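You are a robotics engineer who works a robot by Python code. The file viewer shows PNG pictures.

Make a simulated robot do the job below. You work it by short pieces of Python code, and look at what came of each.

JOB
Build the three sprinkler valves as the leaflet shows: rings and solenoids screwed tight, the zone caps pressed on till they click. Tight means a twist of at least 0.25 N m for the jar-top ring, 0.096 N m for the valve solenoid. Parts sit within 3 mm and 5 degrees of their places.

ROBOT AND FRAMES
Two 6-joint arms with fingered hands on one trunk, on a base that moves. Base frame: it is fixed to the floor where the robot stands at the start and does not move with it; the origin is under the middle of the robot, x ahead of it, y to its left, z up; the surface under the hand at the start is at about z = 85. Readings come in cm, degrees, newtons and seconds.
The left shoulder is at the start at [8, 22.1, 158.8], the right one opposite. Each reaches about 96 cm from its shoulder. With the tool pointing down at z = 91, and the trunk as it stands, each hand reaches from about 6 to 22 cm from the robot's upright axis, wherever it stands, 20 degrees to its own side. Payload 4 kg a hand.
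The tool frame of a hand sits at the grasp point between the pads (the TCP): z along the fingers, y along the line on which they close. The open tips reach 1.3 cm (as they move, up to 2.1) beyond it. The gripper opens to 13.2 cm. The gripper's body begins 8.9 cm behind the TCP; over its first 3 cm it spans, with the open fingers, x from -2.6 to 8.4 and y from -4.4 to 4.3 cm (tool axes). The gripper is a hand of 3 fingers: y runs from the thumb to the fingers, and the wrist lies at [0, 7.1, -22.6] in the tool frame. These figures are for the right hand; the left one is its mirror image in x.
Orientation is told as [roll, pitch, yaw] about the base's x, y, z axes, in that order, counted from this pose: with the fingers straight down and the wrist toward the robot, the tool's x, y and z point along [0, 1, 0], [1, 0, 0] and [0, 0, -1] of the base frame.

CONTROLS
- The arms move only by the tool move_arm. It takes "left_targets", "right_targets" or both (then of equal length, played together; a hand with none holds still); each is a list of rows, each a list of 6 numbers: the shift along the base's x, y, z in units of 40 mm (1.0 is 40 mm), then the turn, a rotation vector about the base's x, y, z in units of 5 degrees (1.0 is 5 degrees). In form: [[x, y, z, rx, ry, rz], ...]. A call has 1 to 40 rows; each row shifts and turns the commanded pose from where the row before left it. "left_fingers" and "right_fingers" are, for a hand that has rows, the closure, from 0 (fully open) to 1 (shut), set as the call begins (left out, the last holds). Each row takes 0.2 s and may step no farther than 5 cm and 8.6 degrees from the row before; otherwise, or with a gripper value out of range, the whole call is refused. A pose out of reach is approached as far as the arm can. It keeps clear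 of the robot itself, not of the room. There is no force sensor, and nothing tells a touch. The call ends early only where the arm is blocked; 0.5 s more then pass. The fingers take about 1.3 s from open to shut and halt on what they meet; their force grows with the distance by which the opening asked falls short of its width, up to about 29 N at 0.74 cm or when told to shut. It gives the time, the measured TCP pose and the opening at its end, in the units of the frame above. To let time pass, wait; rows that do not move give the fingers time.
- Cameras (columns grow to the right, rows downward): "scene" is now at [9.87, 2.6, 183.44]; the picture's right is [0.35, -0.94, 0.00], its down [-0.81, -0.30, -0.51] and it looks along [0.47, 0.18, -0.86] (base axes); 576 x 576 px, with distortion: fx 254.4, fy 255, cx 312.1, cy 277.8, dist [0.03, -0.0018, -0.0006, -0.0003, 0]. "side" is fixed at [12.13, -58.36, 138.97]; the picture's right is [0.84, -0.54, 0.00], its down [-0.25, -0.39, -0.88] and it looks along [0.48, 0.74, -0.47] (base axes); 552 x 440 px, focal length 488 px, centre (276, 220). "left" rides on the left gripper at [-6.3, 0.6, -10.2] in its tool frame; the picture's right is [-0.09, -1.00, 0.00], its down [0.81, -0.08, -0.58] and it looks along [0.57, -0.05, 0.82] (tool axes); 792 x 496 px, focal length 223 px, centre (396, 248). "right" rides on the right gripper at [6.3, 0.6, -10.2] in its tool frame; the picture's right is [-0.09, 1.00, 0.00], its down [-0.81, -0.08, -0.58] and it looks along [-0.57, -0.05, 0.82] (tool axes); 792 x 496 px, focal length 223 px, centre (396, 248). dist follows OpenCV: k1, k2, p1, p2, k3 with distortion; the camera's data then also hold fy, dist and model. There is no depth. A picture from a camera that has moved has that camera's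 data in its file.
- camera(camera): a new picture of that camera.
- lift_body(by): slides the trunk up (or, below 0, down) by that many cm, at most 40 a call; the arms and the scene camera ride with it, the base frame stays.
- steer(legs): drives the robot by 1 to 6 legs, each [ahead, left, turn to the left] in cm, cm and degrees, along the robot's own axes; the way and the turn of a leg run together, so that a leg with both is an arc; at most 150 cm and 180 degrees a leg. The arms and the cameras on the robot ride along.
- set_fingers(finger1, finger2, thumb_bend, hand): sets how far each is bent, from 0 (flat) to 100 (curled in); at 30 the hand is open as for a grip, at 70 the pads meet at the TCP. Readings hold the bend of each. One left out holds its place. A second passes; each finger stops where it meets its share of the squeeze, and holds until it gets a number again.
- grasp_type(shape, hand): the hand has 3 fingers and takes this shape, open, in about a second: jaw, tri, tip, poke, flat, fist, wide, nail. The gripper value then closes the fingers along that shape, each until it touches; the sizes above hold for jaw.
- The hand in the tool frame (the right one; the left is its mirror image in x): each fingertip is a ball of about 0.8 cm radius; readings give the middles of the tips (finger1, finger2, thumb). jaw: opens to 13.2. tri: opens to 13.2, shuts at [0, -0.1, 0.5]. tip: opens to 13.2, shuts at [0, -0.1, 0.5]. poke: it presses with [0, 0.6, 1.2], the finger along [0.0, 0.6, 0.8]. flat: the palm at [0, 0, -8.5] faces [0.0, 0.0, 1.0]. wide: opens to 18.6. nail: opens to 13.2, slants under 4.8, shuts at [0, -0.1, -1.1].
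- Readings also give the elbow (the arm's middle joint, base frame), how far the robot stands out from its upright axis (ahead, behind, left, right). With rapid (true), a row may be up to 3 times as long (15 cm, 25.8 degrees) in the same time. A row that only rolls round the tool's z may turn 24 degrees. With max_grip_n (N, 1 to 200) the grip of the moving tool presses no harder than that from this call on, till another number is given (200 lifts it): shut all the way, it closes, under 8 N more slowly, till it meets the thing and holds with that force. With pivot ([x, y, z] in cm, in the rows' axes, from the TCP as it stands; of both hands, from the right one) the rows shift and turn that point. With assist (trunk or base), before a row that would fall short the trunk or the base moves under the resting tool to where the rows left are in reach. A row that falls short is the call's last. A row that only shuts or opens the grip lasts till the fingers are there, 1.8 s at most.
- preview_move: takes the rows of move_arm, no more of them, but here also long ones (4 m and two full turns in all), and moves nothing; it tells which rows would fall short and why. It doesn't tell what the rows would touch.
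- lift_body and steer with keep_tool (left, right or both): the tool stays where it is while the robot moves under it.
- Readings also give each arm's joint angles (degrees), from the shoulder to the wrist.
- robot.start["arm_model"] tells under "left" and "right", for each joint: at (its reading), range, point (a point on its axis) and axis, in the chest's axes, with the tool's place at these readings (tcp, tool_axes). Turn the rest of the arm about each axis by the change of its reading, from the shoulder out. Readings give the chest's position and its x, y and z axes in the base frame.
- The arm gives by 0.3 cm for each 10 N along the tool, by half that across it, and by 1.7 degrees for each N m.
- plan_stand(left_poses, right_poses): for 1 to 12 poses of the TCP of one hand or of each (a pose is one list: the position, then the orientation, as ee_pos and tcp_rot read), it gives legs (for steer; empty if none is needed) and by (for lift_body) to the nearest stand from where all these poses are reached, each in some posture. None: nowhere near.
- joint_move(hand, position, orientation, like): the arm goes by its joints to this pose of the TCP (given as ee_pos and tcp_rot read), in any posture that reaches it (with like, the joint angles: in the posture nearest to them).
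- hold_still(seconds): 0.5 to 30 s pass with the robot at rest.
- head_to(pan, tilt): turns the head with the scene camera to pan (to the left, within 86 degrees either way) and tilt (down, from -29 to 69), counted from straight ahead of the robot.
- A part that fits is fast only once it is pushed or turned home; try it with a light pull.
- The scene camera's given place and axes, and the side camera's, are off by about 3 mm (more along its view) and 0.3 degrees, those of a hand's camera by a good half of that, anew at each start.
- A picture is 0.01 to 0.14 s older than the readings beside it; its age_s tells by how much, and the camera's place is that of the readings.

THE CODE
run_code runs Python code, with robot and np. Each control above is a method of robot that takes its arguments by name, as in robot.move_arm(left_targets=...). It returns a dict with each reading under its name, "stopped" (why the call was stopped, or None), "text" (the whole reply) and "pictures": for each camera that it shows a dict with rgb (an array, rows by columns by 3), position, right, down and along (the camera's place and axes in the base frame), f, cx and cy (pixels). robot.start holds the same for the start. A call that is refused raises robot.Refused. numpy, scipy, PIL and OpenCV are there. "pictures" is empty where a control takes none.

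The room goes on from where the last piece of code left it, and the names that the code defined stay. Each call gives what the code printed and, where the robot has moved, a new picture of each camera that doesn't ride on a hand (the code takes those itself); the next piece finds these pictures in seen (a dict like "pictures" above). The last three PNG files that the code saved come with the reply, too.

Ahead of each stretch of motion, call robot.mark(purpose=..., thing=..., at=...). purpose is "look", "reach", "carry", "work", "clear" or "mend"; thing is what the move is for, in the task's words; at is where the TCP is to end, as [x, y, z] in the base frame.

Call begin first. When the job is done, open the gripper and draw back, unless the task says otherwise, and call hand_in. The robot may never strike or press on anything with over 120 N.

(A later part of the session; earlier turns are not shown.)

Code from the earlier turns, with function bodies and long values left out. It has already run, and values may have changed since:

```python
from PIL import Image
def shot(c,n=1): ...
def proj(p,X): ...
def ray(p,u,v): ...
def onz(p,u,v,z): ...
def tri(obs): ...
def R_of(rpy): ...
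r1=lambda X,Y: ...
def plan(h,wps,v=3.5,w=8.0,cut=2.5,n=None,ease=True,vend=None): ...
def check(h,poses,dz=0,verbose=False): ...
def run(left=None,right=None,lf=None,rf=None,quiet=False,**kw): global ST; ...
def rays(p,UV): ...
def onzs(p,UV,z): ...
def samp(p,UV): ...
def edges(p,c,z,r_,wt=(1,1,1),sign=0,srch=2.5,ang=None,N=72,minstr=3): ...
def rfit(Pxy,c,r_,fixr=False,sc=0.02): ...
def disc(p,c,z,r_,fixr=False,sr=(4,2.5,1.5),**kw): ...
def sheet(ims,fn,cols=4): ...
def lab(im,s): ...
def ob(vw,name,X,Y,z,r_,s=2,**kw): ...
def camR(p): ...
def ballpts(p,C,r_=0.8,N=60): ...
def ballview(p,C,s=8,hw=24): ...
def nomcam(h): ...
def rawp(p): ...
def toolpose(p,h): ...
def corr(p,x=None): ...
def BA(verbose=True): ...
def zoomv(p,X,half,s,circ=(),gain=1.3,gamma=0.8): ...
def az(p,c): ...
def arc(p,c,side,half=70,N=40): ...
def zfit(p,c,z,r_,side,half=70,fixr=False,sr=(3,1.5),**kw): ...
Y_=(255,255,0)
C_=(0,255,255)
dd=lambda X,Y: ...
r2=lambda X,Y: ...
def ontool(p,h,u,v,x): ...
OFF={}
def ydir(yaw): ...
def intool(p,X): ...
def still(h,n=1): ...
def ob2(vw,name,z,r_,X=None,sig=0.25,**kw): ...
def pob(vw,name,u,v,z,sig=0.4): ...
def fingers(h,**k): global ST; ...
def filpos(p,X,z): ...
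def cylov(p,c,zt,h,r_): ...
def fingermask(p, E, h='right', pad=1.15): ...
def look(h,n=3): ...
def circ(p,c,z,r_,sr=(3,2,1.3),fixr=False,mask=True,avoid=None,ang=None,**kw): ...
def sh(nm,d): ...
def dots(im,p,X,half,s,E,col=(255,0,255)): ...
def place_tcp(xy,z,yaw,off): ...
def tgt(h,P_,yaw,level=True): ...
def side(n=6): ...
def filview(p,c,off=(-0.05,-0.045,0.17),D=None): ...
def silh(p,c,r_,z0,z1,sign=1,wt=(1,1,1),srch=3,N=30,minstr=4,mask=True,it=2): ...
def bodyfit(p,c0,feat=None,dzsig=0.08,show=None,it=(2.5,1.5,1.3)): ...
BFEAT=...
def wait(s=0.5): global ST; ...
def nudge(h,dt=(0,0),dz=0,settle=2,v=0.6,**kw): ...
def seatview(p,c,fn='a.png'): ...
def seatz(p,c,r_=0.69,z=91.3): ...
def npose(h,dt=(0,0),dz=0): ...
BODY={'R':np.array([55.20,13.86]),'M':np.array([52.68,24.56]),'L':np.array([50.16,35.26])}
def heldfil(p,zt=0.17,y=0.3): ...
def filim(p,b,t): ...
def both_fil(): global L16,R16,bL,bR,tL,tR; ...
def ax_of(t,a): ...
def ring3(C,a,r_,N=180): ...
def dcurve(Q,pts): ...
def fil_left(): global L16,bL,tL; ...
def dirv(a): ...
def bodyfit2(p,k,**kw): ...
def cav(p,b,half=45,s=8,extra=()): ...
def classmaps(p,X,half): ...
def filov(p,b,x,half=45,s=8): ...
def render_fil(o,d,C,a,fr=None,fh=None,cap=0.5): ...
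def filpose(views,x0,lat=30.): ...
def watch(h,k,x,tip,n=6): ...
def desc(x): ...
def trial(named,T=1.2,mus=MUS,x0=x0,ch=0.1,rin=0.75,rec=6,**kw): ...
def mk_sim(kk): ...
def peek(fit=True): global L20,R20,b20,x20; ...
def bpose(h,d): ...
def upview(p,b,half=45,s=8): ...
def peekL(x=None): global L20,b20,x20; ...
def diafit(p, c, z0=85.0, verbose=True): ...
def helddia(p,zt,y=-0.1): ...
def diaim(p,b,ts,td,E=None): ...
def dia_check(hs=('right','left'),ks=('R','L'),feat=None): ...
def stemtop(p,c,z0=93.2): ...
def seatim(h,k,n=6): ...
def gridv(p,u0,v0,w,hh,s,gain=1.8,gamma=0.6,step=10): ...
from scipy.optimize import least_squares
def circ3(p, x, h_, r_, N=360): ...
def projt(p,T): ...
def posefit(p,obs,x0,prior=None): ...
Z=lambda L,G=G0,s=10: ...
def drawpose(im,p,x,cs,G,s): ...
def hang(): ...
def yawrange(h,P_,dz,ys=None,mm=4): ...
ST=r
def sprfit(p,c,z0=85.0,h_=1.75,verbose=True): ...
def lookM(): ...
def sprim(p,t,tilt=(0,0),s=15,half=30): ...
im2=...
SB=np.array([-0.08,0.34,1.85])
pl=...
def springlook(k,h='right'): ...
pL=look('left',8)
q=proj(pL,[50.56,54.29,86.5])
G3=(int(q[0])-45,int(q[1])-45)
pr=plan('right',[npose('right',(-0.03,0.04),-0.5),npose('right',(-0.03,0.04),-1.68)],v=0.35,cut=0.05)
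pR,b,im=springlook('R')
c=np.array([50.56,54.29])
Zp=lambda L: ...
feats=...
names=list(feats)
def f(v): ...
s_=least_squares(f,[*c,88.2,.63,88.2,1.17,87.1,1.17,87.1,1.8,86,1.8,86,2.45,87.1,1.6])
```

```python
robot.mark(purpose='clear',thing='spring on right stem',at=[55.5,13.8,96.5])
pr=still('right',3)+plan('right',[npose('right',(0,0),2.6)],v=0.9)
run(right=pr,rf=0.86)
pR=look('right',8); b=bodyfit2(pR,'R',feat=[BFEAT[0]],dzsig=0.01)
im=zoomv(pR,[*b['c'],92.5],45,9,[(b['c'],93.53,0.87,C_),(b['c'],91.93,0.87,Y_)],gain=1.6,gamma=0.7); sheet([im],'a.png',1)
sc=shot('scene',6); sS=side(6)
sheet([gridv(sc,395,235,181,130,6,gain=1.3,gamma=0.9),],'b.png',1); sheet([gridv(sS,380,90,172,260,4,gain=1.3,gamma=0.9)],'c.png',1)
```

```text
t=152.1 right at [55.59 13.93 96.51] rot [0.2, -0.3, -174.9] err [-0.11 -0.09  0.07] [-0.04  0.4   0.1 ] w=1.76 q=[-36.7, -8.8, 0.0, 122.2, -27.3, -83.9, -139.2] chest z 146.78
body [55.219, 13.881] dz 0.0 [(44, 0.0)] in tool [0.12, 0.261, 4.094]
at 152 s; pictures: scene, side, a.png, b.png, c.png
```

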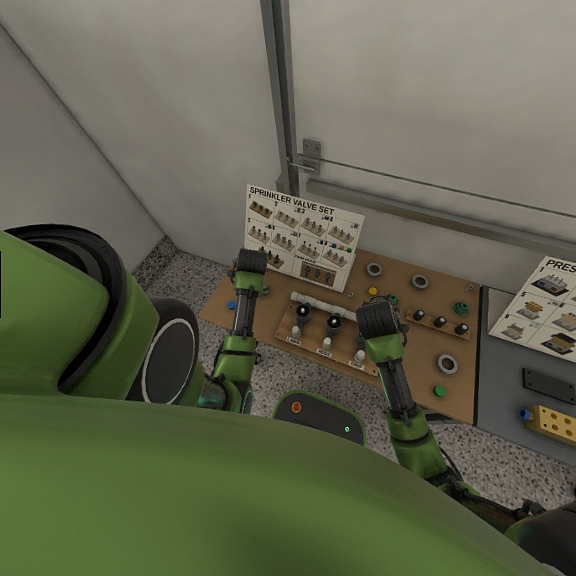

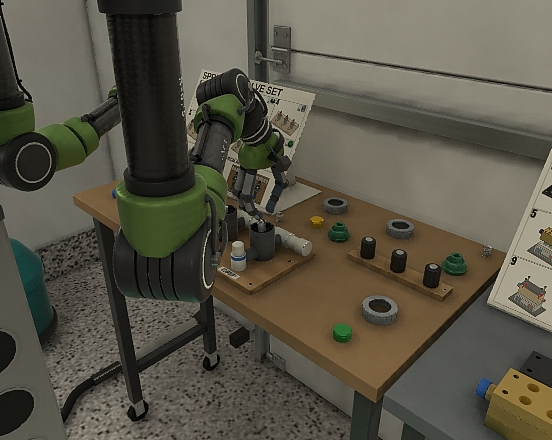

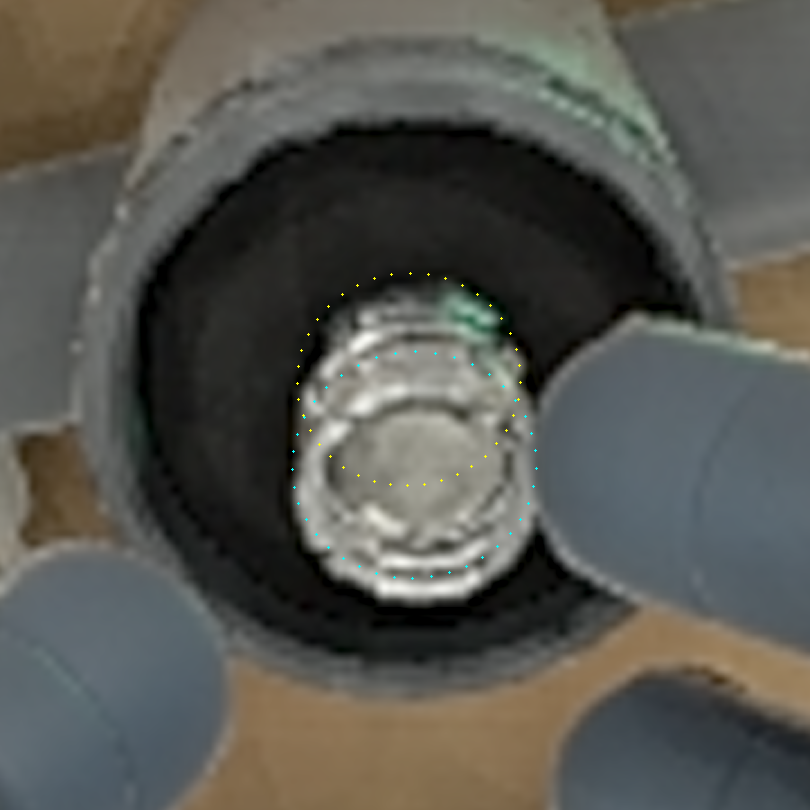

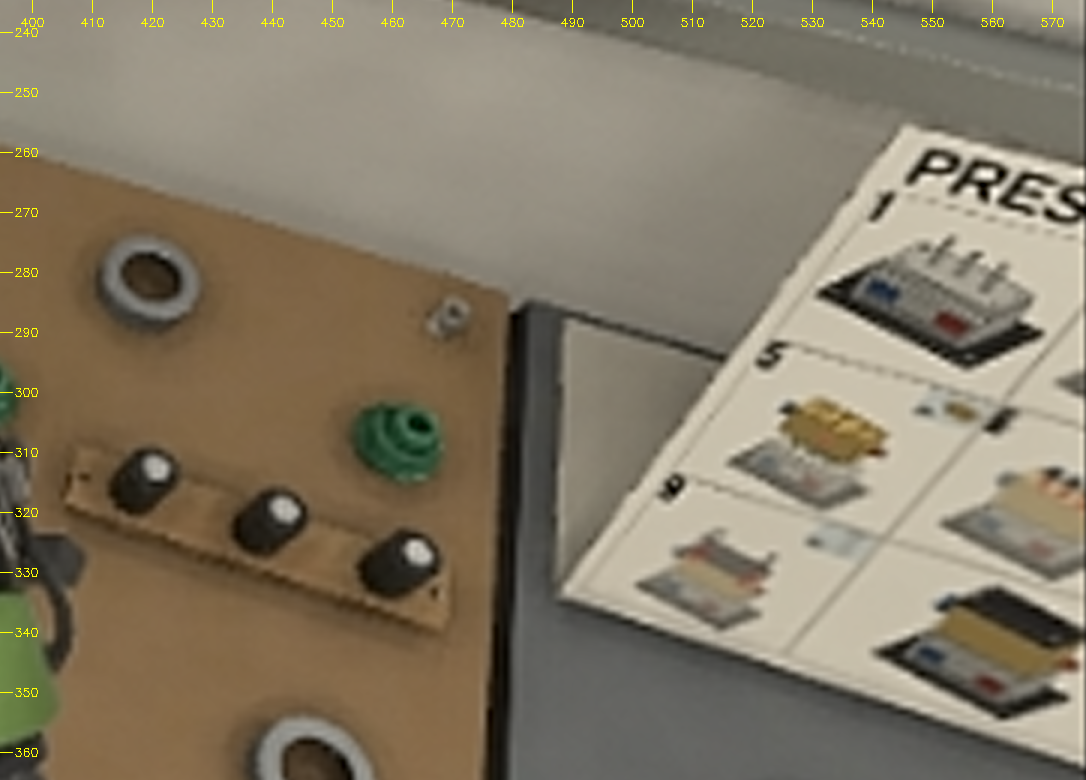

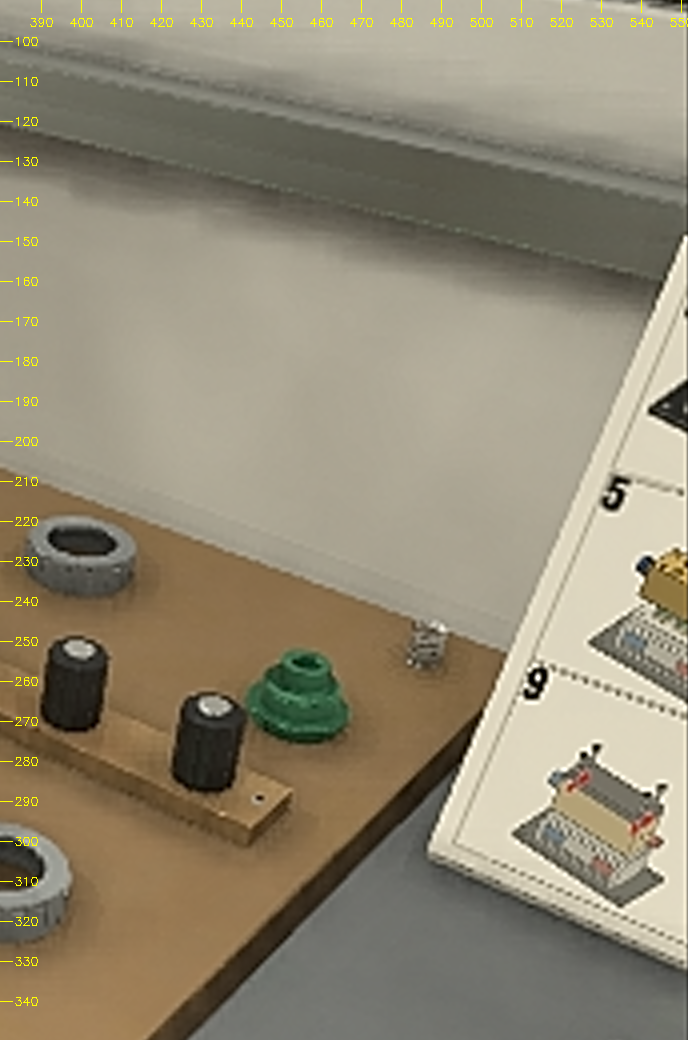

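```python
U=np.array([0.972,0.233]);V=np.array([-0.233,0.972]); uv=lambda P_:np.round([P_[:2]@U,P_[:2]@V,P_[2]],1)
X,e=tri([(sc,469.2,287.6),(sS,486,251)]); print('sprC',X.round(2),e,uv(X), onz(sS,486,251,85.9).round(2), onz(sc,469.2,287.6,85.9).round(2))
X,e=tri([(sc,487.5,334),(sS,486.7,303)]); print('leaf corner',X.round(2),e,uv(X))
# left edge of the pump leaflet: top corner in the scene picture against the edge's plane in the side picture
n_=np.cross(ray(sS,486.7,303),ray(sS,550.5,149)); d=ray(sc,545,255.5); t=np.dot(np.array(sS['position'])-sc['position'],n_)/np.dot(d,n_); X=sc['position']+t*d; print('leaf top',X.round(1),uv(X))
# rail: lower edge, upper front edge
def line2(a,b_):
    n1=np.cross(ray(sS,*a[0]),ray(sS,*a[1])); out=[]
    for q in b_:
        d=ray(sc,*q); t=np.dot(np.array(sS['position'])-sc['position'],n1)/np.dot(d,n1); out.append(uv(sc['position']+t*d))
    return out
print('rail low',line2([(380,121),(545,159)],[(482,236),(540,254)]))
print('rail top front',line2([(380,105),(550,140)],[(520,236),(574,249)]))
X,e=tri([(sc,462,309.5),(sS,454,266)]); print('bonR',X.round(2),e)
print(ST['right_elbow'])
```

```text
sprC [95.2  -9.5  86.16] [[-0.6, 0.4], [1.0, -0.6]] [ 90.3 -31.4  86.2] [95.22 -9.3  85.9 ] [95.7 -9.7 85.9]
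leaf corner [ 81.16 -20.16  85.55] [[-0.6, 0.3], [1.0, -0.6]] [ 74.2 -38.5  85.5]
leaf top [ 95.5 -16.5 112.1] [ 89.  -38.3 112.1]
rail low [array([ 98. , -25.6, 105.1]), array([ 95.5, -41.7, 106. ])]
rail top front [array([ 97.7, -34.3, 109. ]), array([ 97.4, -48.4, 109.2])]
bonR [ 84.64 -10.    86.48] [[-0.6, 0.4], [1.1, -0.6]]
[27.31, -12.08, 109.12]
at 152 s; pictures: none, as the robot has not moved
```

```python
for y in (130,135,140,145,150):
    pr=plan('right',[tgt('right',(66,9,98),175),tgt('right',(88,-3,94),y+3),tgt('right',(95.0,-9.0,91),y),tgt('right',(95.2,-9.5,86.9),y)],v=3.6,cut=2)
    R_=R_of([0,0,y]); pts=[(8.4,-1.6,-10),(8.4,2.8,-10),(8.4,-4.4,-10),(1.2,-7,-4.3),(-1.2,-7,-4.3),(2.8,-4.6,-13)]
    print(y,check('right',pr),[uv(np.array([95.2,-9.5,86.9])+R_@np.array(q)).tolist() for q in pts])
sheet([gridv(sS,190,60,120,180,5,gain=1.5,gamma=0.8,step=0),gridv(sc,340,280,80,120,7.5.__int__() if False else 7,gain=1.5,gamma=0.8,step=0)[:840].repeat(1,0)] if False else [gridv(sS,190,60,120,180,6,gain=1.5,gamma=0.8,step=0),gridv(sc,340,270,80,120,9,gain=1.5,gamma=0.8,step=0)],'a.png',2)
```

```text
130 ((-99, 14, array([   8.,   52.,   16.,  -43.,  -51., -101.])), array([   8.,   52.,   16.,  -43.,  -50., -101.])) [[83.5, -36.6, 96.9], [81.6, -32.7, 96.9], [84.8, -39.1, 96.9], [92.4, -38.2, 91.2], [94.5, -37.1, 91.2], [89.9, -36.8, 99.9]]
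135 ((-99, 15, array([   8.,   51.,   17.,  -42.,  -48., -106.])), array([   8.,   51.,   17.,  -42.,  -48., -106.])) [[84.0, -37.2, 96.9], [81.7, -33.4, 96.9], [85.5, -39.6, 96.9], [93.0, -38.0, 91.2], [95.0, -36.8, 91.2], [90.3, -36.8, 99.9]]
140 ((-99, 15, array([   8.,   52.,   14.,  -42.,  -43., -109.])), array([   8.,   52.,   14.,  -42.,  -43., -109.])) [[84.5, -37.7, 96.9], [81.9, -34.2, 96.9], [86.2, -39.9, 96.9], [93.5, -37.8, 91.2], [95.4, -36.3, 91.2], [90.8, -36.8, 99.9]]
145 ((np.float64(5.0), 15, array([   9.,   47.,   23.,  -37.,  -44., -119.])), array([   9.,   47.,   23.,  -37.,  -44., -119.])) [[85.1, -38.2, 96.9], [82.2, -34.9, 96.9], [86.9, -40.3, 96.9], [94.1, -37.4, 91.2], [95.9, -35.9, 91.2], [91.3, -36.7, 99.9]]
150 ((np.float64(9.3), 15, array([   9.,   45.,   27.,  -33.,  -42., -127.])), array([   9.,   45.,   27.,  -33.,  -42., -127.])) [[85.7, -38.6, 96.9], [82.5, -35.6, 96.9], [87.7, -40.5, 96.9], [94.6, -37.1, 91.2], [96.2, -35.4, 91.2], [91.7, -36.6, 99.9]]
at 152 s; pictures: a.png
```

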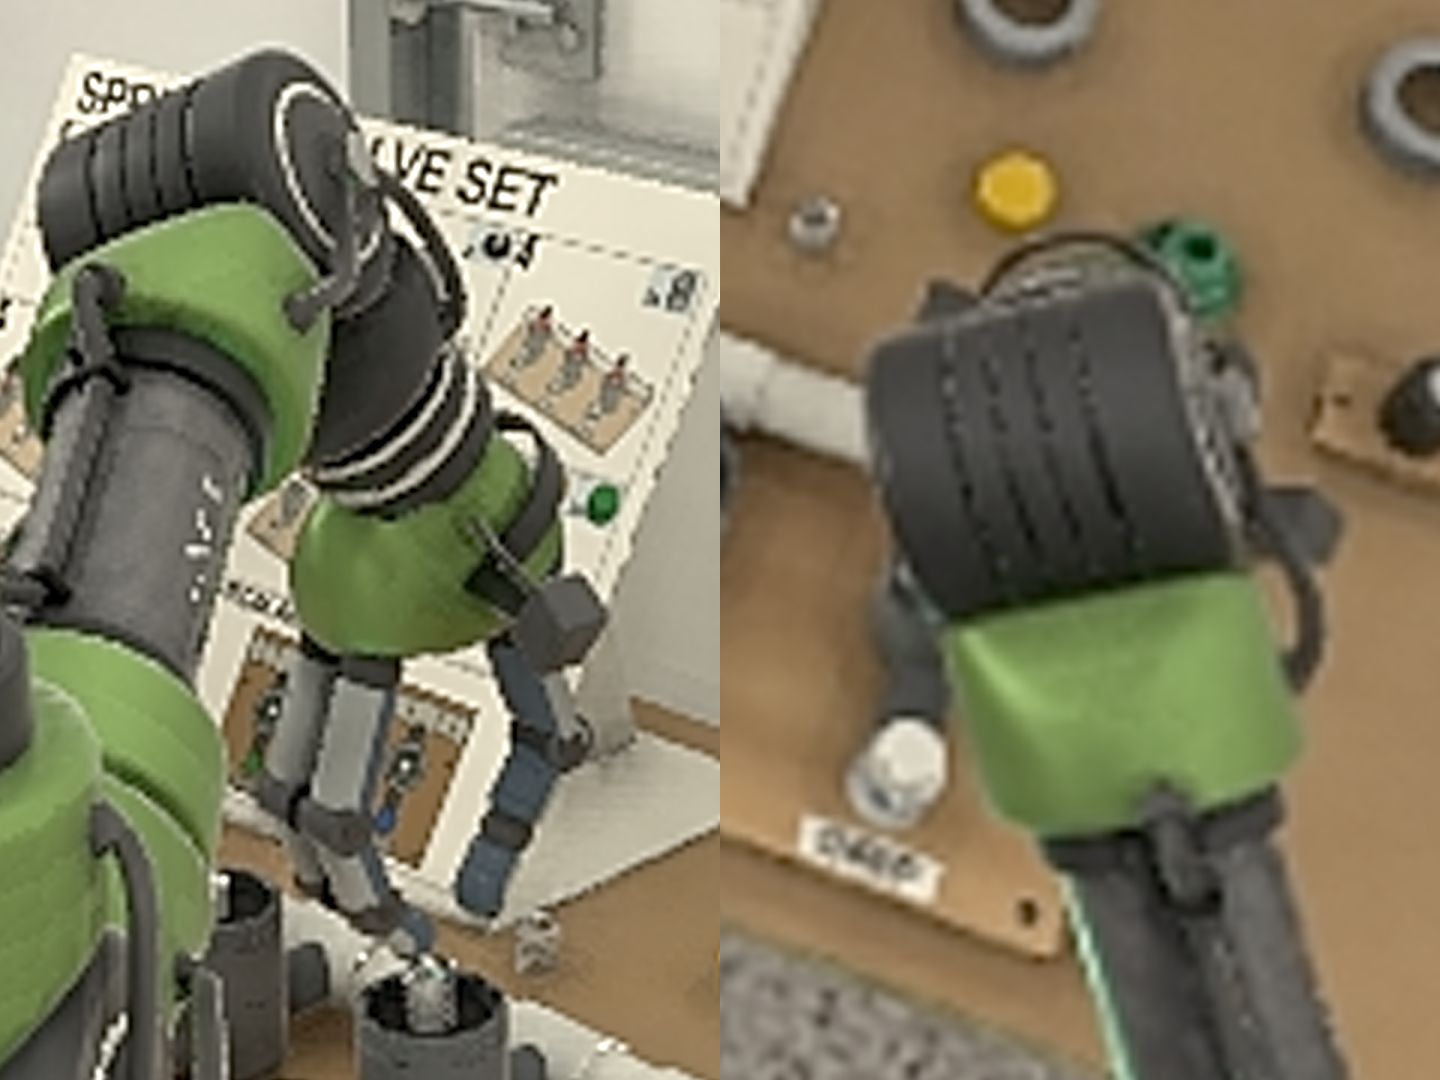

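```python
robot.mark(purpose='reach',thing='far spring (left hand reaches for a bonnet)',at=[95.2,-9.5,89.7])
OFF['right']=np.array([-0.2,-0.1,0.17])
tB=intool(pL,[50.41,54.31,88.2]); print(tB)
pr=plan('right',[tgt('right',(66,9,98),176),tgt('right',(86,1,94),155),tgt('right',(93.8,-4.5,90.8),148),tgt('right',place_tcp((95.2,-9.5),89.7,148,(0,0.3)),148)],v=3.6,cut=2)
pl=plan('left',[npose('left',(tB[0],tB[1]-0.1),-1.5),npose('left',(tB[0],tB[1]-0.1),-(tB[2]+0.85))],v=0.8,cut=0.4)
print(len(pl),len(pr),check('left',pl),check('right',pr))
run(left=pl,right=pr+[pr[-1]],rf=0.74,lf=0.6)
pR=look('right',8); c,t=sprfit(pR,(95.2,-9.5)); pL=look('left',8)
BC=[(0.8,2.46,Y_),(2.11,1.88,C_),(3.2,1.22,(255,0,0)),(3.15,0.64,(255,0,0))]
def bonfit(p,c,z0=85.0,verbose=True):
    c=np.array(c[:2],float); F=[(3.15,0.64,'near',180,dict(sign=1)),(0.72,2.46,'near',70,dict(sign=1,wt=(1,-1,0),minstr=1.5)),(3.2,1.22,'far',60,dict(sign=1,wt=(1,-1,0),minstr=1.5))]
    dz=0
    for s_ in (4,2,1.3):
        Es=[edges(p,c,z0+dz+z,r_,srch=s_,ang=arc(p,c,sd,hf,50),**kw) for z,r_,sd,hf,kw in F]; Es=[E[fingermask(p,E)] if len(E) else E for E in Es]
        f=lambda v:np.concatenate([(np.linalg.norm(onzs(p,E,z0+v[2]+ft[0])[:,:2]-v[:2],axis=1)-ft[1])/0.03 for E,ft in zip(Es,F) if len(E)]+[[v[2]/0.02]])
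        s=least_squares(f,[*c,dz],loss='soft_l1'); c,dz=s.x[:2],s.x[2]
    t=intool(p,[*c,z0+dz])
    if verbose: print('bonnet',c.round(3).tolist(),round(dz,3),[(len(E),round(float(np.median(np.linalg.norm(onzs(p,E,z0+dz+ft[0])[:,:2]-c,axis=1)-ft[1])),3) if len(E) else None) for E,ft in zip(Es,F)],'bottom in tool',t.round(3).tolist())
    return c,t
def bonim(p,t,tilt=(0,0),s=8,half=56,gain=1.5):
    q=projt(p,[t[0],t[1],t[2]-1.5]).ravel(); G=(int(q[0])-half,int(q[1])-half)
    return drawpose(gridv(p,*G,2*half,2*half,s,gain=gain,gamma=0.8),p,np.r_[t,tilt],BC,G,s)
cb,tb=bonfit(pL,(50.41,54.31))
sheet([sprim(pR,t,s=16,half=28),bonim(pL,tb)],'a.png',2); Image.fromarray(pR['rgb']).save('b.png'); print(ST['left_fingertips'])
```

```text
[0.01 0.13 3.22]
7 15 ((np.float64(18.8), 0, array([  16.,   -8.,  111.,  -17.,  -67., -153.])), array([  16.,   -8.,  105.,  -18.,  -62., -151.])) ((np.float64(19.2), 14, array([   9.,   43.,   37.,  -30.,  -50., -130.])), array([   9.,   43.,   37.,  -30.,  -50., -130.]))
t=155.7 left at [50.62 54.28 87.31] rot [-0.4, -0.1, -125.0] err [-0.1  -0.05  0.25] [ 0.19  0.09 -0.  ] w=5.3 q=[16.0, -8.9, 0.0, 106.7, -18.4, -62.0, -151.3] chest z 146.7
t=155.7 right at [95.48 -9.84 89.65] rot [-0.1, 0.1, 148.3] err [-0.17 -0.28  0.12] [-0.04  0.28  0.3 ] w=3.3 q=[9.5, 40.3, 0.0, 42.2, -28.5, -51.6, -132.5] chest z 146.7
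spring [95.127, -9.547] r 0.875 [50, 31] 0.016 top in tool [-0.089, 0.411, 2.932]
bonnet [50.535, 54.427] 0.192 [(49, -0.013), (50, 0.008), (50, -0.005)] bottom in tool [-0.18, -0.012, 2.269]
[[-1.22, 3.58, 0.48], [1.14, 3.51, 0.53], [0.02, -3.6, 0.37]]
at 156 s; pictures: scene, side, a.png, b.png
```

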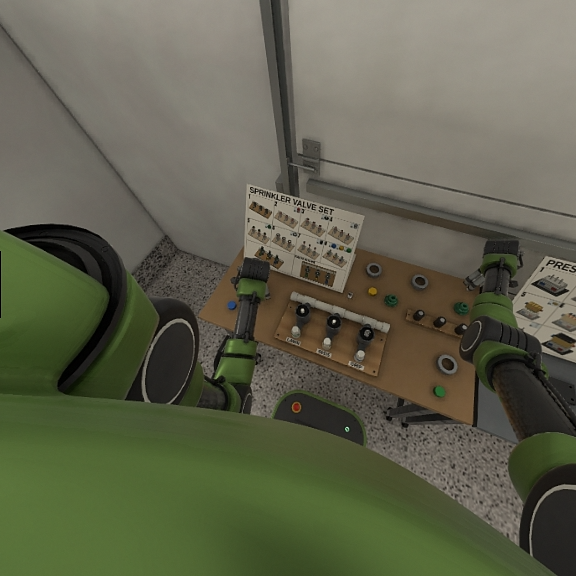

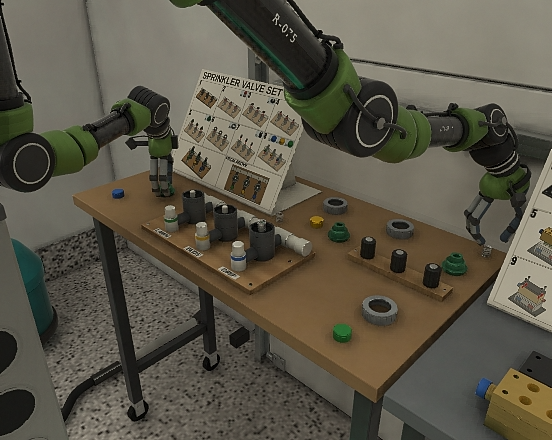

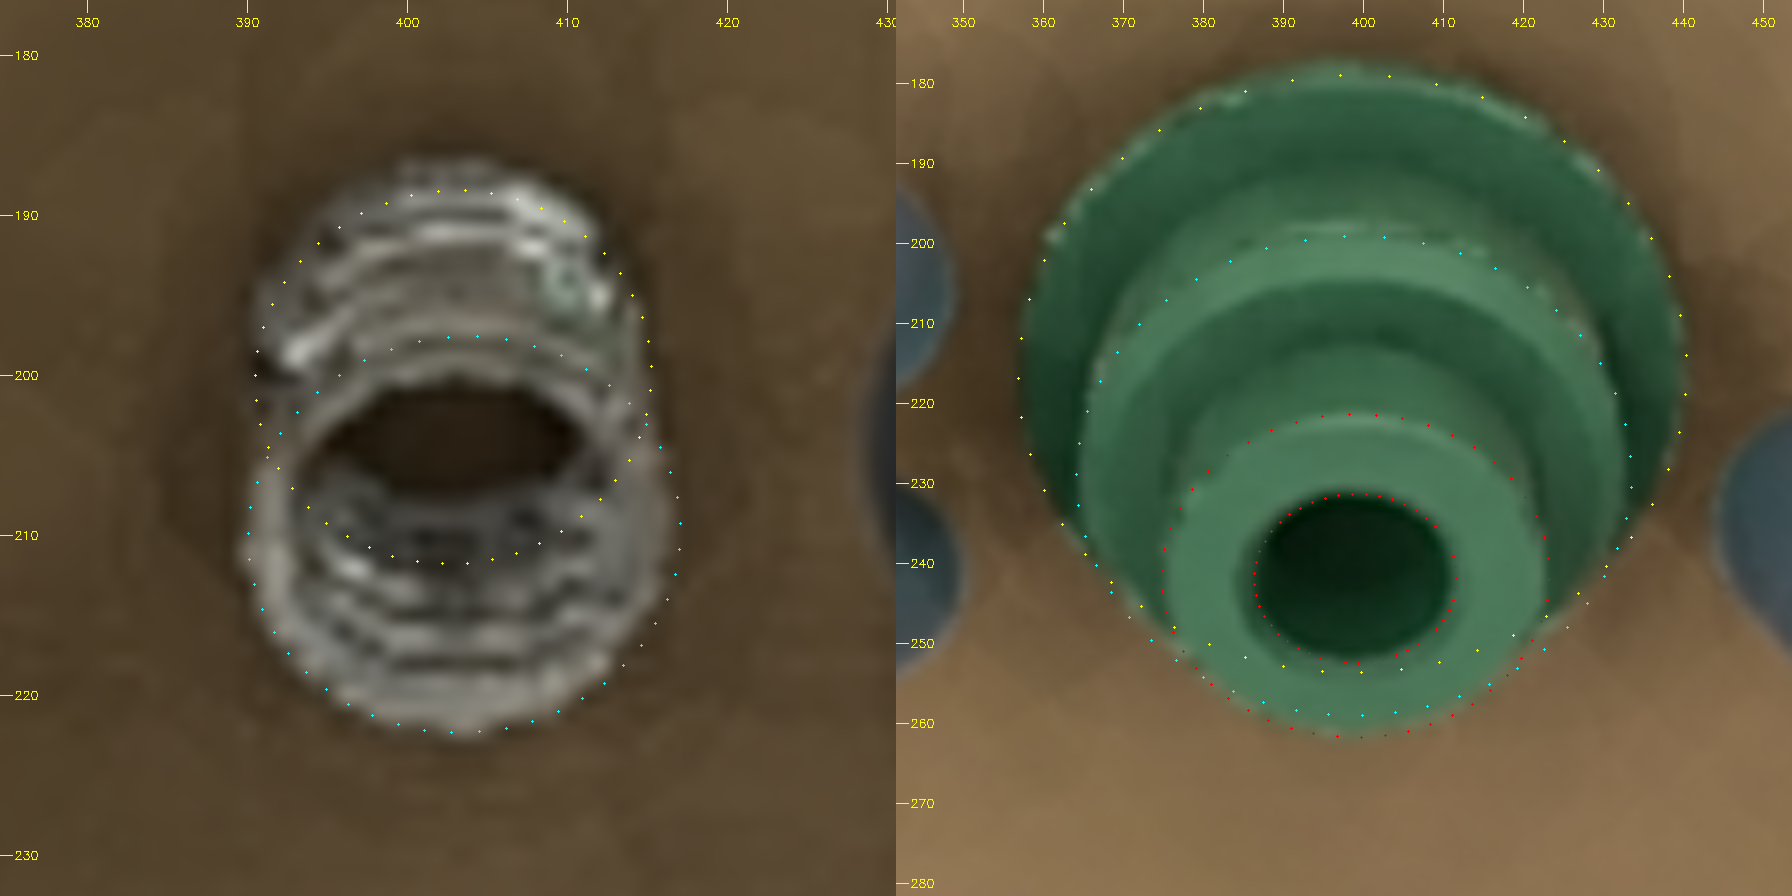

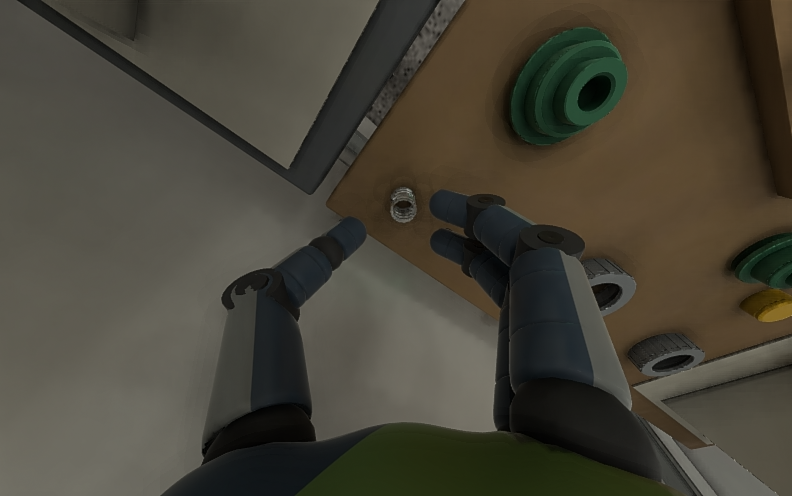

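```python
BC=[(0.99,2.46,Y_),(2.3,1.88,C_),(3.39,1.22,(255,0,0)),(3.34,0.64,(255,0,0))]
def bonfit(p,c,z0=85.0,verbose=True,dzs=0.02,sr=(4,2,1.3)):
    c=np.array(c[:2],float); F=[(3.34,0.64,'near',180,dict(sign=1)),(0.91,2.46,'near',70,dict(sign=1,wt=(1,-1,0),minstr=1.5)),(3.39,1.22,'far',60,dict(sign=1,wt=(1,-1,0),minstr=1.5))]
    dz=0
    for s_ in sr:
        Es=[edges(p,c,z0+dz+z,r_,srch=s_,ang=arc(p,c,sd,hf,50),**kw) for z,r_,sd,hf,kw in F]; Es=[E[fingermask(p,E)] if len(E) else E for E in Es]
        f=lambda v:np.concatenate([(np.linalg.norm(onzs(p,E,z0+v[2]+ft[0])[:,:2]-v[:2],axis=1)-ft[1])/0.03 for E,ft in zip(Es,F) if len(E)]+[[v[2]/dzs]])
        s=least_squares(f,[*c,dz],loss='soft_l1'); c,dz=s.x[:2],s.x[2]
    t=intool(p,[*c,z0+dz])
    if verbose: print('bonnet',c.round(3).tolist(),round(dz,3),[(len(E),round(float(np.median(np.linalg.norm(onzs(p,E,z0+dz+ft[0])[:,:2]-c,axis=1)-ft[1])),3) if len(E) else None) for E,ft in zip(Es,F)],'bottom in tool',t.round(3).tolist())
    return c,t
print('bonR from right hand:'); cR,_=bonfit(pR,(85,-9.57),sr=(8,4,2,1.3)); pR_C=pR
pr=plan('right',[npose('right',(-0.02,0.08),-1.2),npose('right',(-0.02,0.08),-2.82)],v=0.9,cut=0.3)
pl=plan('left',[npose('left',(-0.14,-0.03),0)],n=2)
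n=8
run(left=pl+[pl[-1]]*(n-len(pl)),right=pr+[pr[-1]]*(n-len(pr)),rf=0.79,lf=1.0,max_grip_n=4)
pR=look('right',8); c,t=sprfit(pR,c); pL=look('left',8); cb,tb=bonfit(pL,cb)
sheet([sprim(pR,t,s=16,half=28),bonim(pL,tb)],'a.png',2); print(ST['left_fingertips'],ST['right_fingertips'])
```

```text
bonR from right hand:
bonnet [85.009, -9.691] -0.119 [(49, -0.002), (50, 0.001), (50, -0.007)] bottom in tool [5.355, 8.943, 4.787]
t=158.1 left at [50.58 54.3  87.27] rot [-0.4, -0.1, -125.0] err [-0.04 -0.14  0.21] [ 0.19  0.09 -0.  ] w=3.14 q=[16.1, -8.9, 0.0, 106.7, -18.3, -61.9, -151.4] chest z 146.7
t=158.1 right at [95.55 -9.69 86.96] rot [-0.1, 0.1, 148.3] err [-0.05 -0.19  0.25] [-0.04  0.28  0.3 ] w=3.01 q=[9.4, 43.4, 0.0, 31.8, -31.9, -45.3, -127.3] chest z 146.7
spring [95.056, -9.562] r 0.886 [50, 36] 0.03 top in tool [0.08, 0.378, 0.088]
bonnet [50.451, 54.378] 0.036 [(49, 0.004), (42, 0.006), (50, -0.002)] bottom in tool [-0.182, 0.073, 2.393]
[[-1.15, 2.5, 0.56], [1.21, 2.35, 0.65], [0.08, -2.48, 0.39]] [[1.27, 2.15, 0.57], [-1.19, 2.18, 0.51], [0.03, -2.28, 0.43]]
at 158 s; pictures: scene, side, a.png
```

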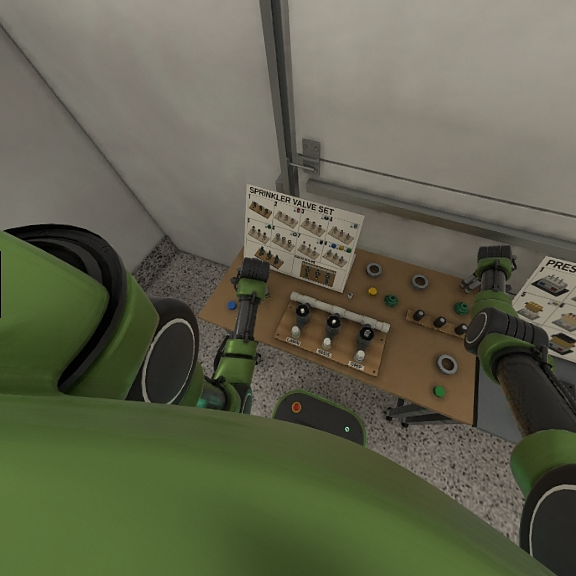

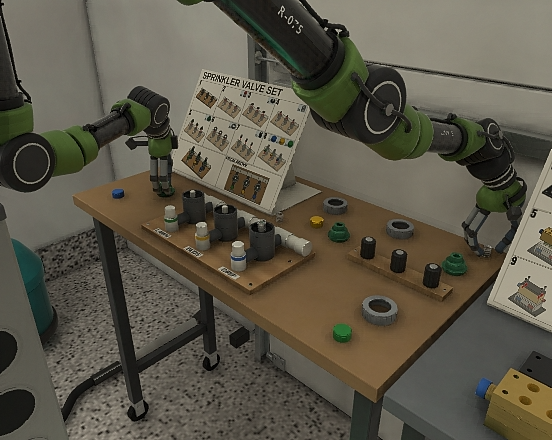

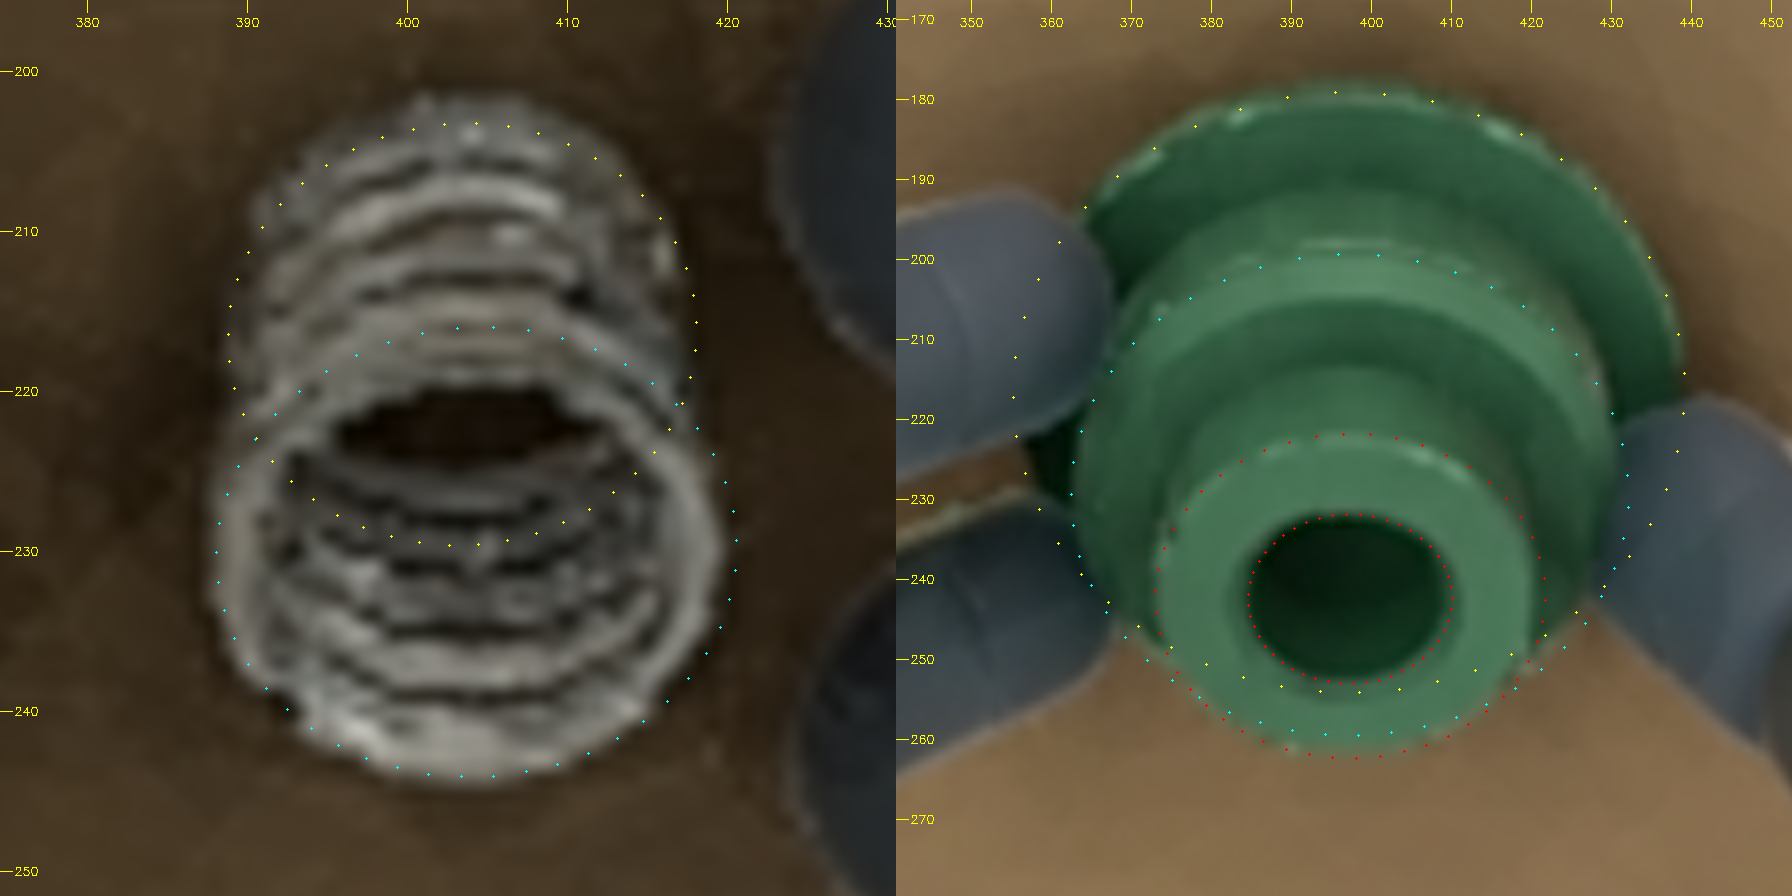

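```python
run(right=still('right',9),rf=1.0,max_grip_n=2,quiet=True)
print(ST['right_fingertips'],ST['right_bend'])
pR=look('right',8)
sheet([sprim(pR,t,s=16,half=28)],'a.png',1)
```

```text
[[1.25, 1.32, 0.52], [-1.24, 1.22, 0.47], [-0.01, -1.27, 0.41]] [67.0, 67.0, 67.0]
at 161 s; pictures: scene, side, a.png
```

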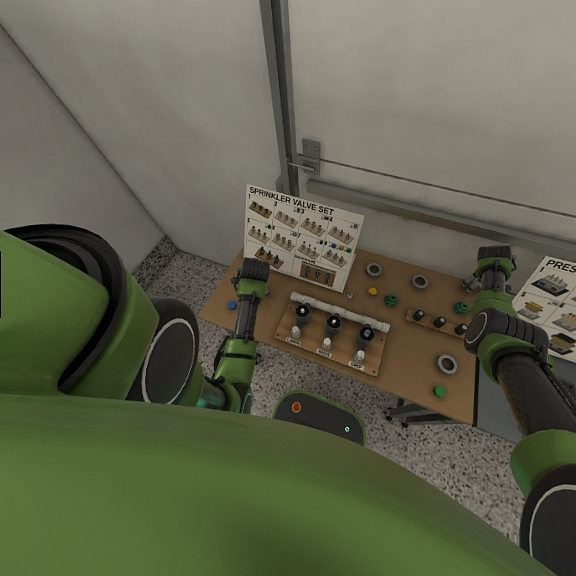

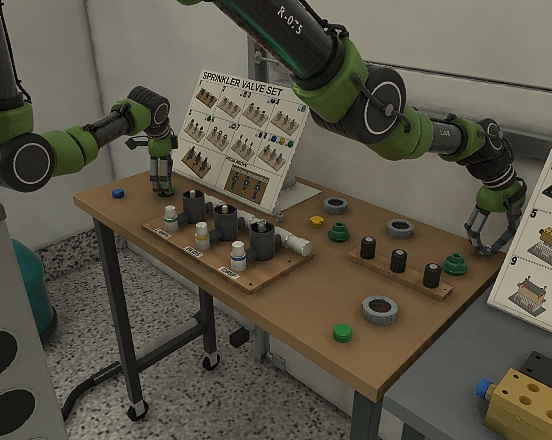

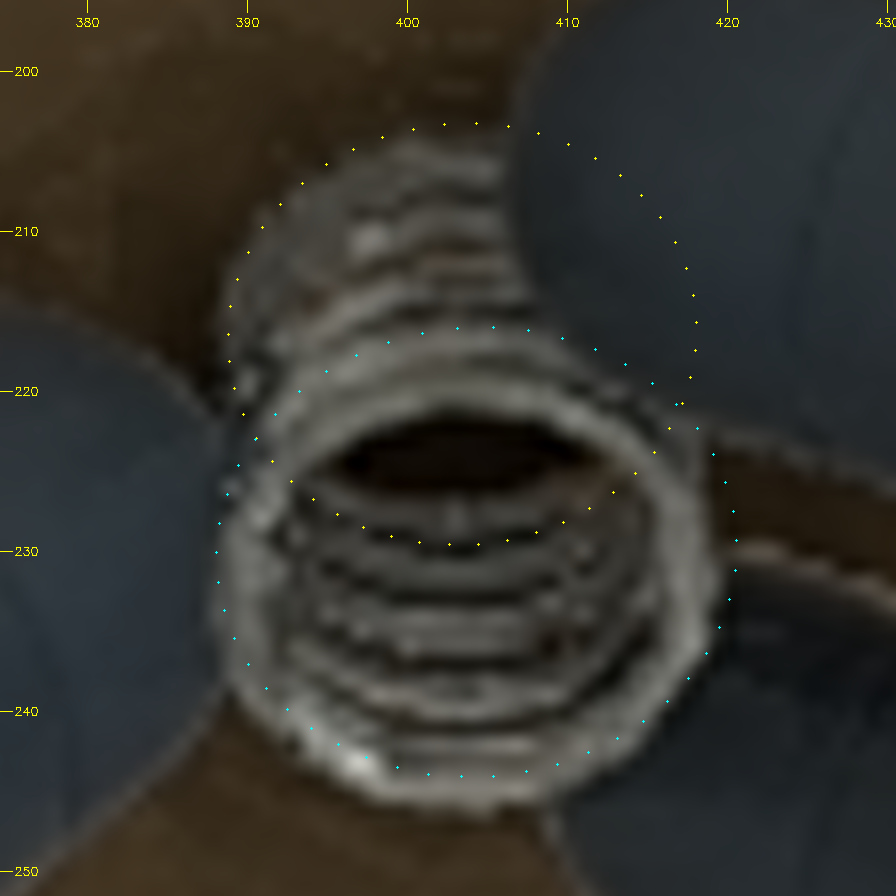

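```python
robot.mark(purpose='carry',thing='spring onto the middle diaphragm stem',at=[53.0,24.6,95.7])
SB=np.array([0.0,0.34,1.88])
pr=plan('right',[bpose('right',(-0.1,0.3,3.0)),tgt('right',(92.5,-3.5,91.8),149),tgt('right',(84,3,95),158),tgt('right',(57,22.8,97.6),188),tgt('right',place_tcp(BODY['M'],95.7,190,SB),190)],v=3.6,cut=1.6)
print(len(pr),check('right',pr))
run(right=pr+[pr[-1]])
pR,b,im=springlook('M'); sheet([im],'a.png',1)
```

```text
18 ((np.float64(17.0), 0, array([   9.,   43.,   35.,  -31.,  -48., -128.])), array([ -49.,    2.,  109.,  -31.,  -85., -132.]))
t=165.4 right at [53.04 24.87 96.08] rot [0.3, 0.3, -169.9] err [-0.19  0.05  0.47] [-0.2   0.03  0.1 ] w=1.01 q=[-49.7, 1.9, 0.0, 109.9, -31.5, -85.7, -132.0] chest z 146.7
body [52.689, 24.57] dz -0.0 [(41, -0.0)] in tool [0.31, 0.486, 3.56]
at 165 s; pictures: scene, side, a.png
```

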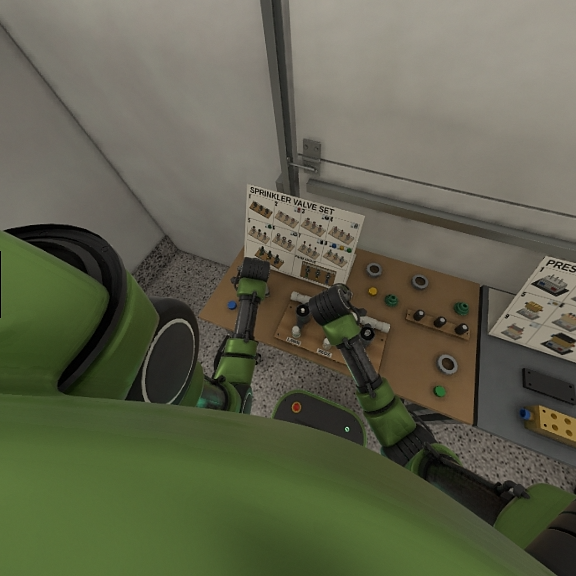

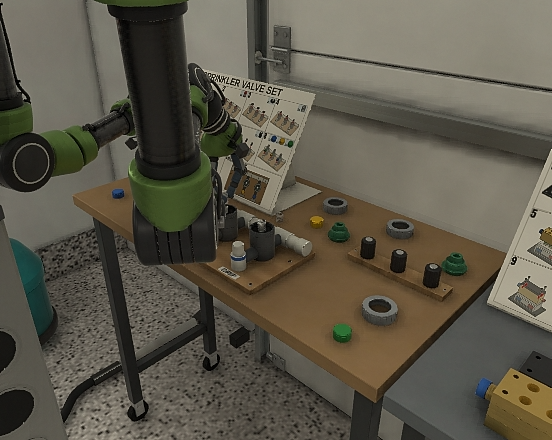

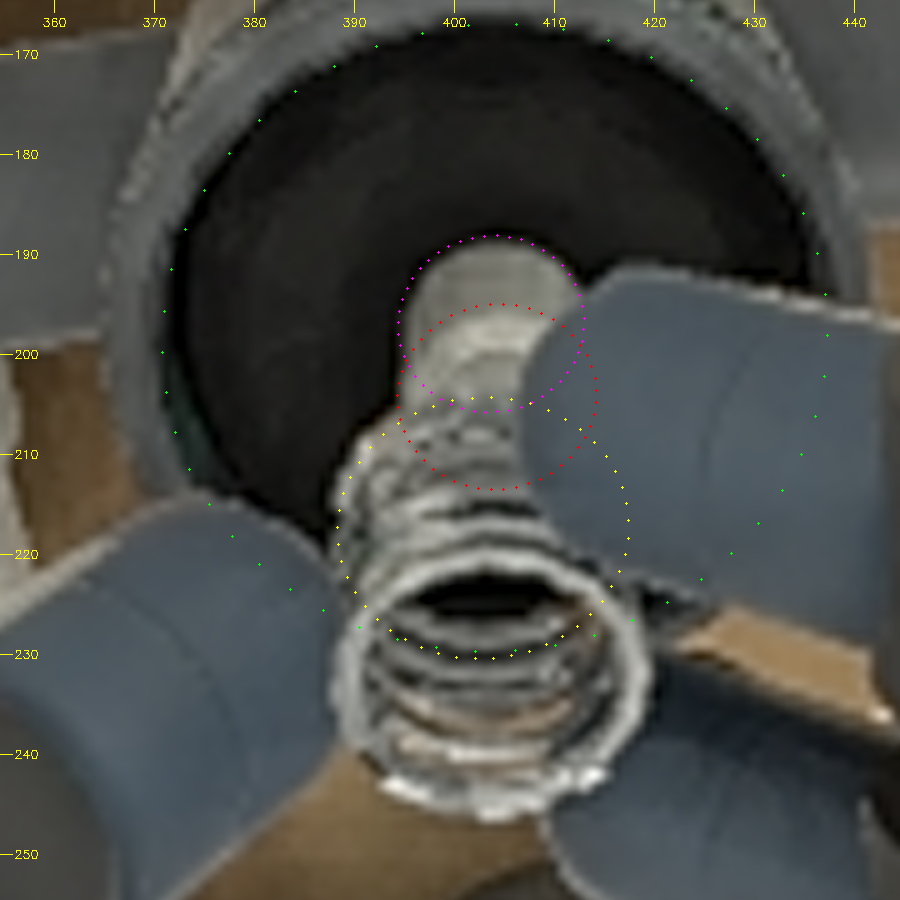

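```python
nudge('right',(0.29,0.15),-0.6,v=0.35)
pR,b,im=springlook('M'); sheet([im],'a.png',1)
```

```text
t=166.7 right at [52.87 24.39 95.25] rot [0.3, 0.3, -169.9] err [-0.27 -0.12  0.24] [-0.2   0.03  0.1 ] w=1.01 q=[-49.6, 0.9, 0.0, 109.7, -31.5, -84.6, -131.4] chest z 146.71
body [52.607, 24.522] dz -0.0 [(42, -0.001)] in tool [-0.1, 0.225, 2.714]
at 167 s; pictures: scene, side, a.png
```

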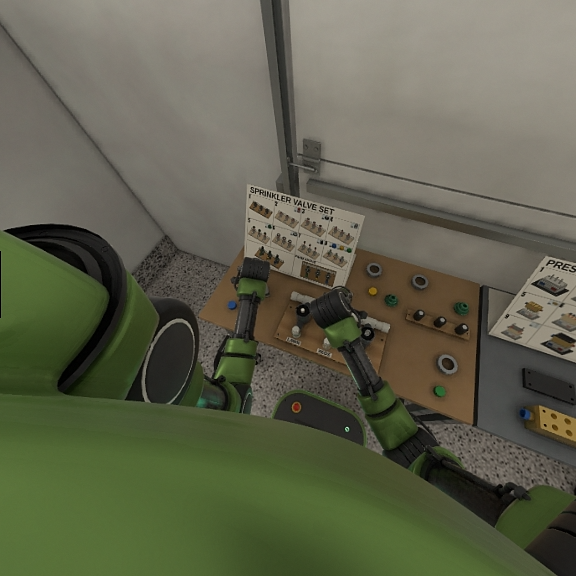

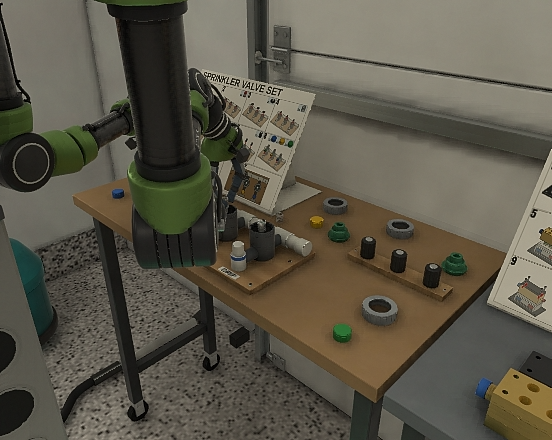

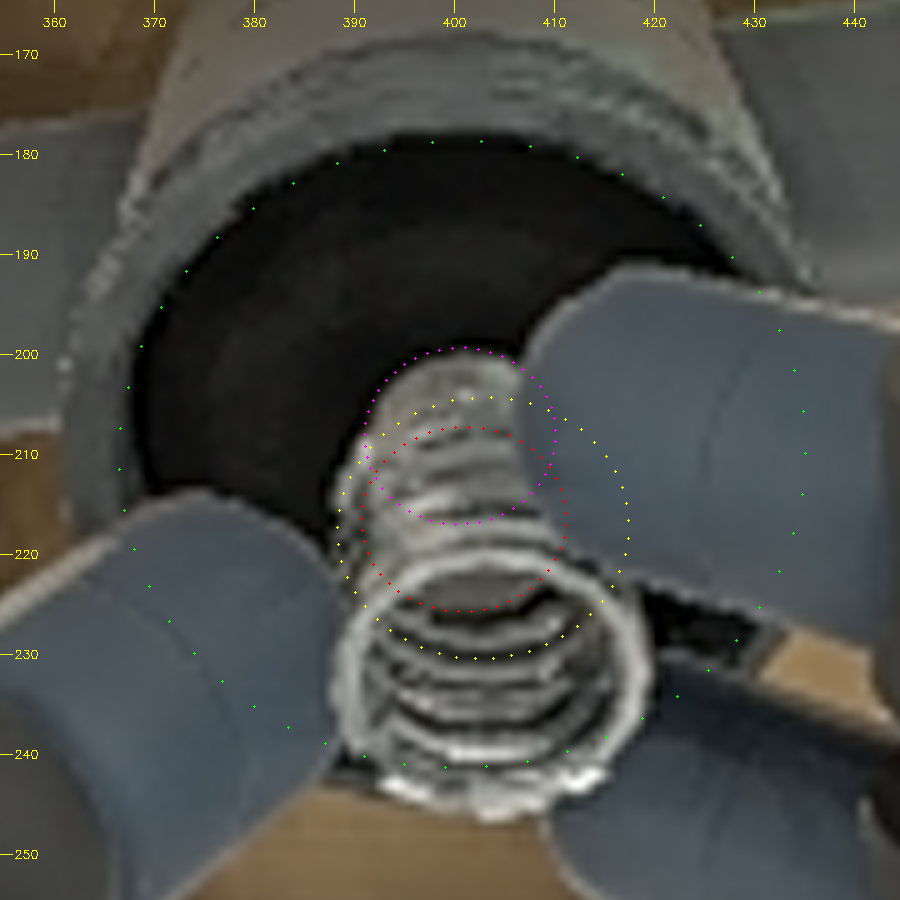

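```python
pr=plan('right',[npose('right',(-0.06,-0.08),-0.1),npose('right',(-0.06,-0.08),-1.2)],v=0.3,cut=0.03)
run(right=pr+[pr[-1]])
pR,b,im=springlook('M'); sheet([im],'a.png',1)
```

```text
t=168.2 right at [52.89 24.48 94.07] rot [0.4, 0.3, -170.0] err [-0.31 -0.11  0.26] [-0.3   0.01 -0.  ] w=1.01 q=[-49.6, 0.5, 0.0, 108.1, -31.6, -82.9, -130.4] chest z 146.71
body [52.617, 24.592] dz -0.0 [(41, 0.0)] in tool [-0.063, 0.258, 1.449]
at 168 s; pictures: scene, side, a.png
```

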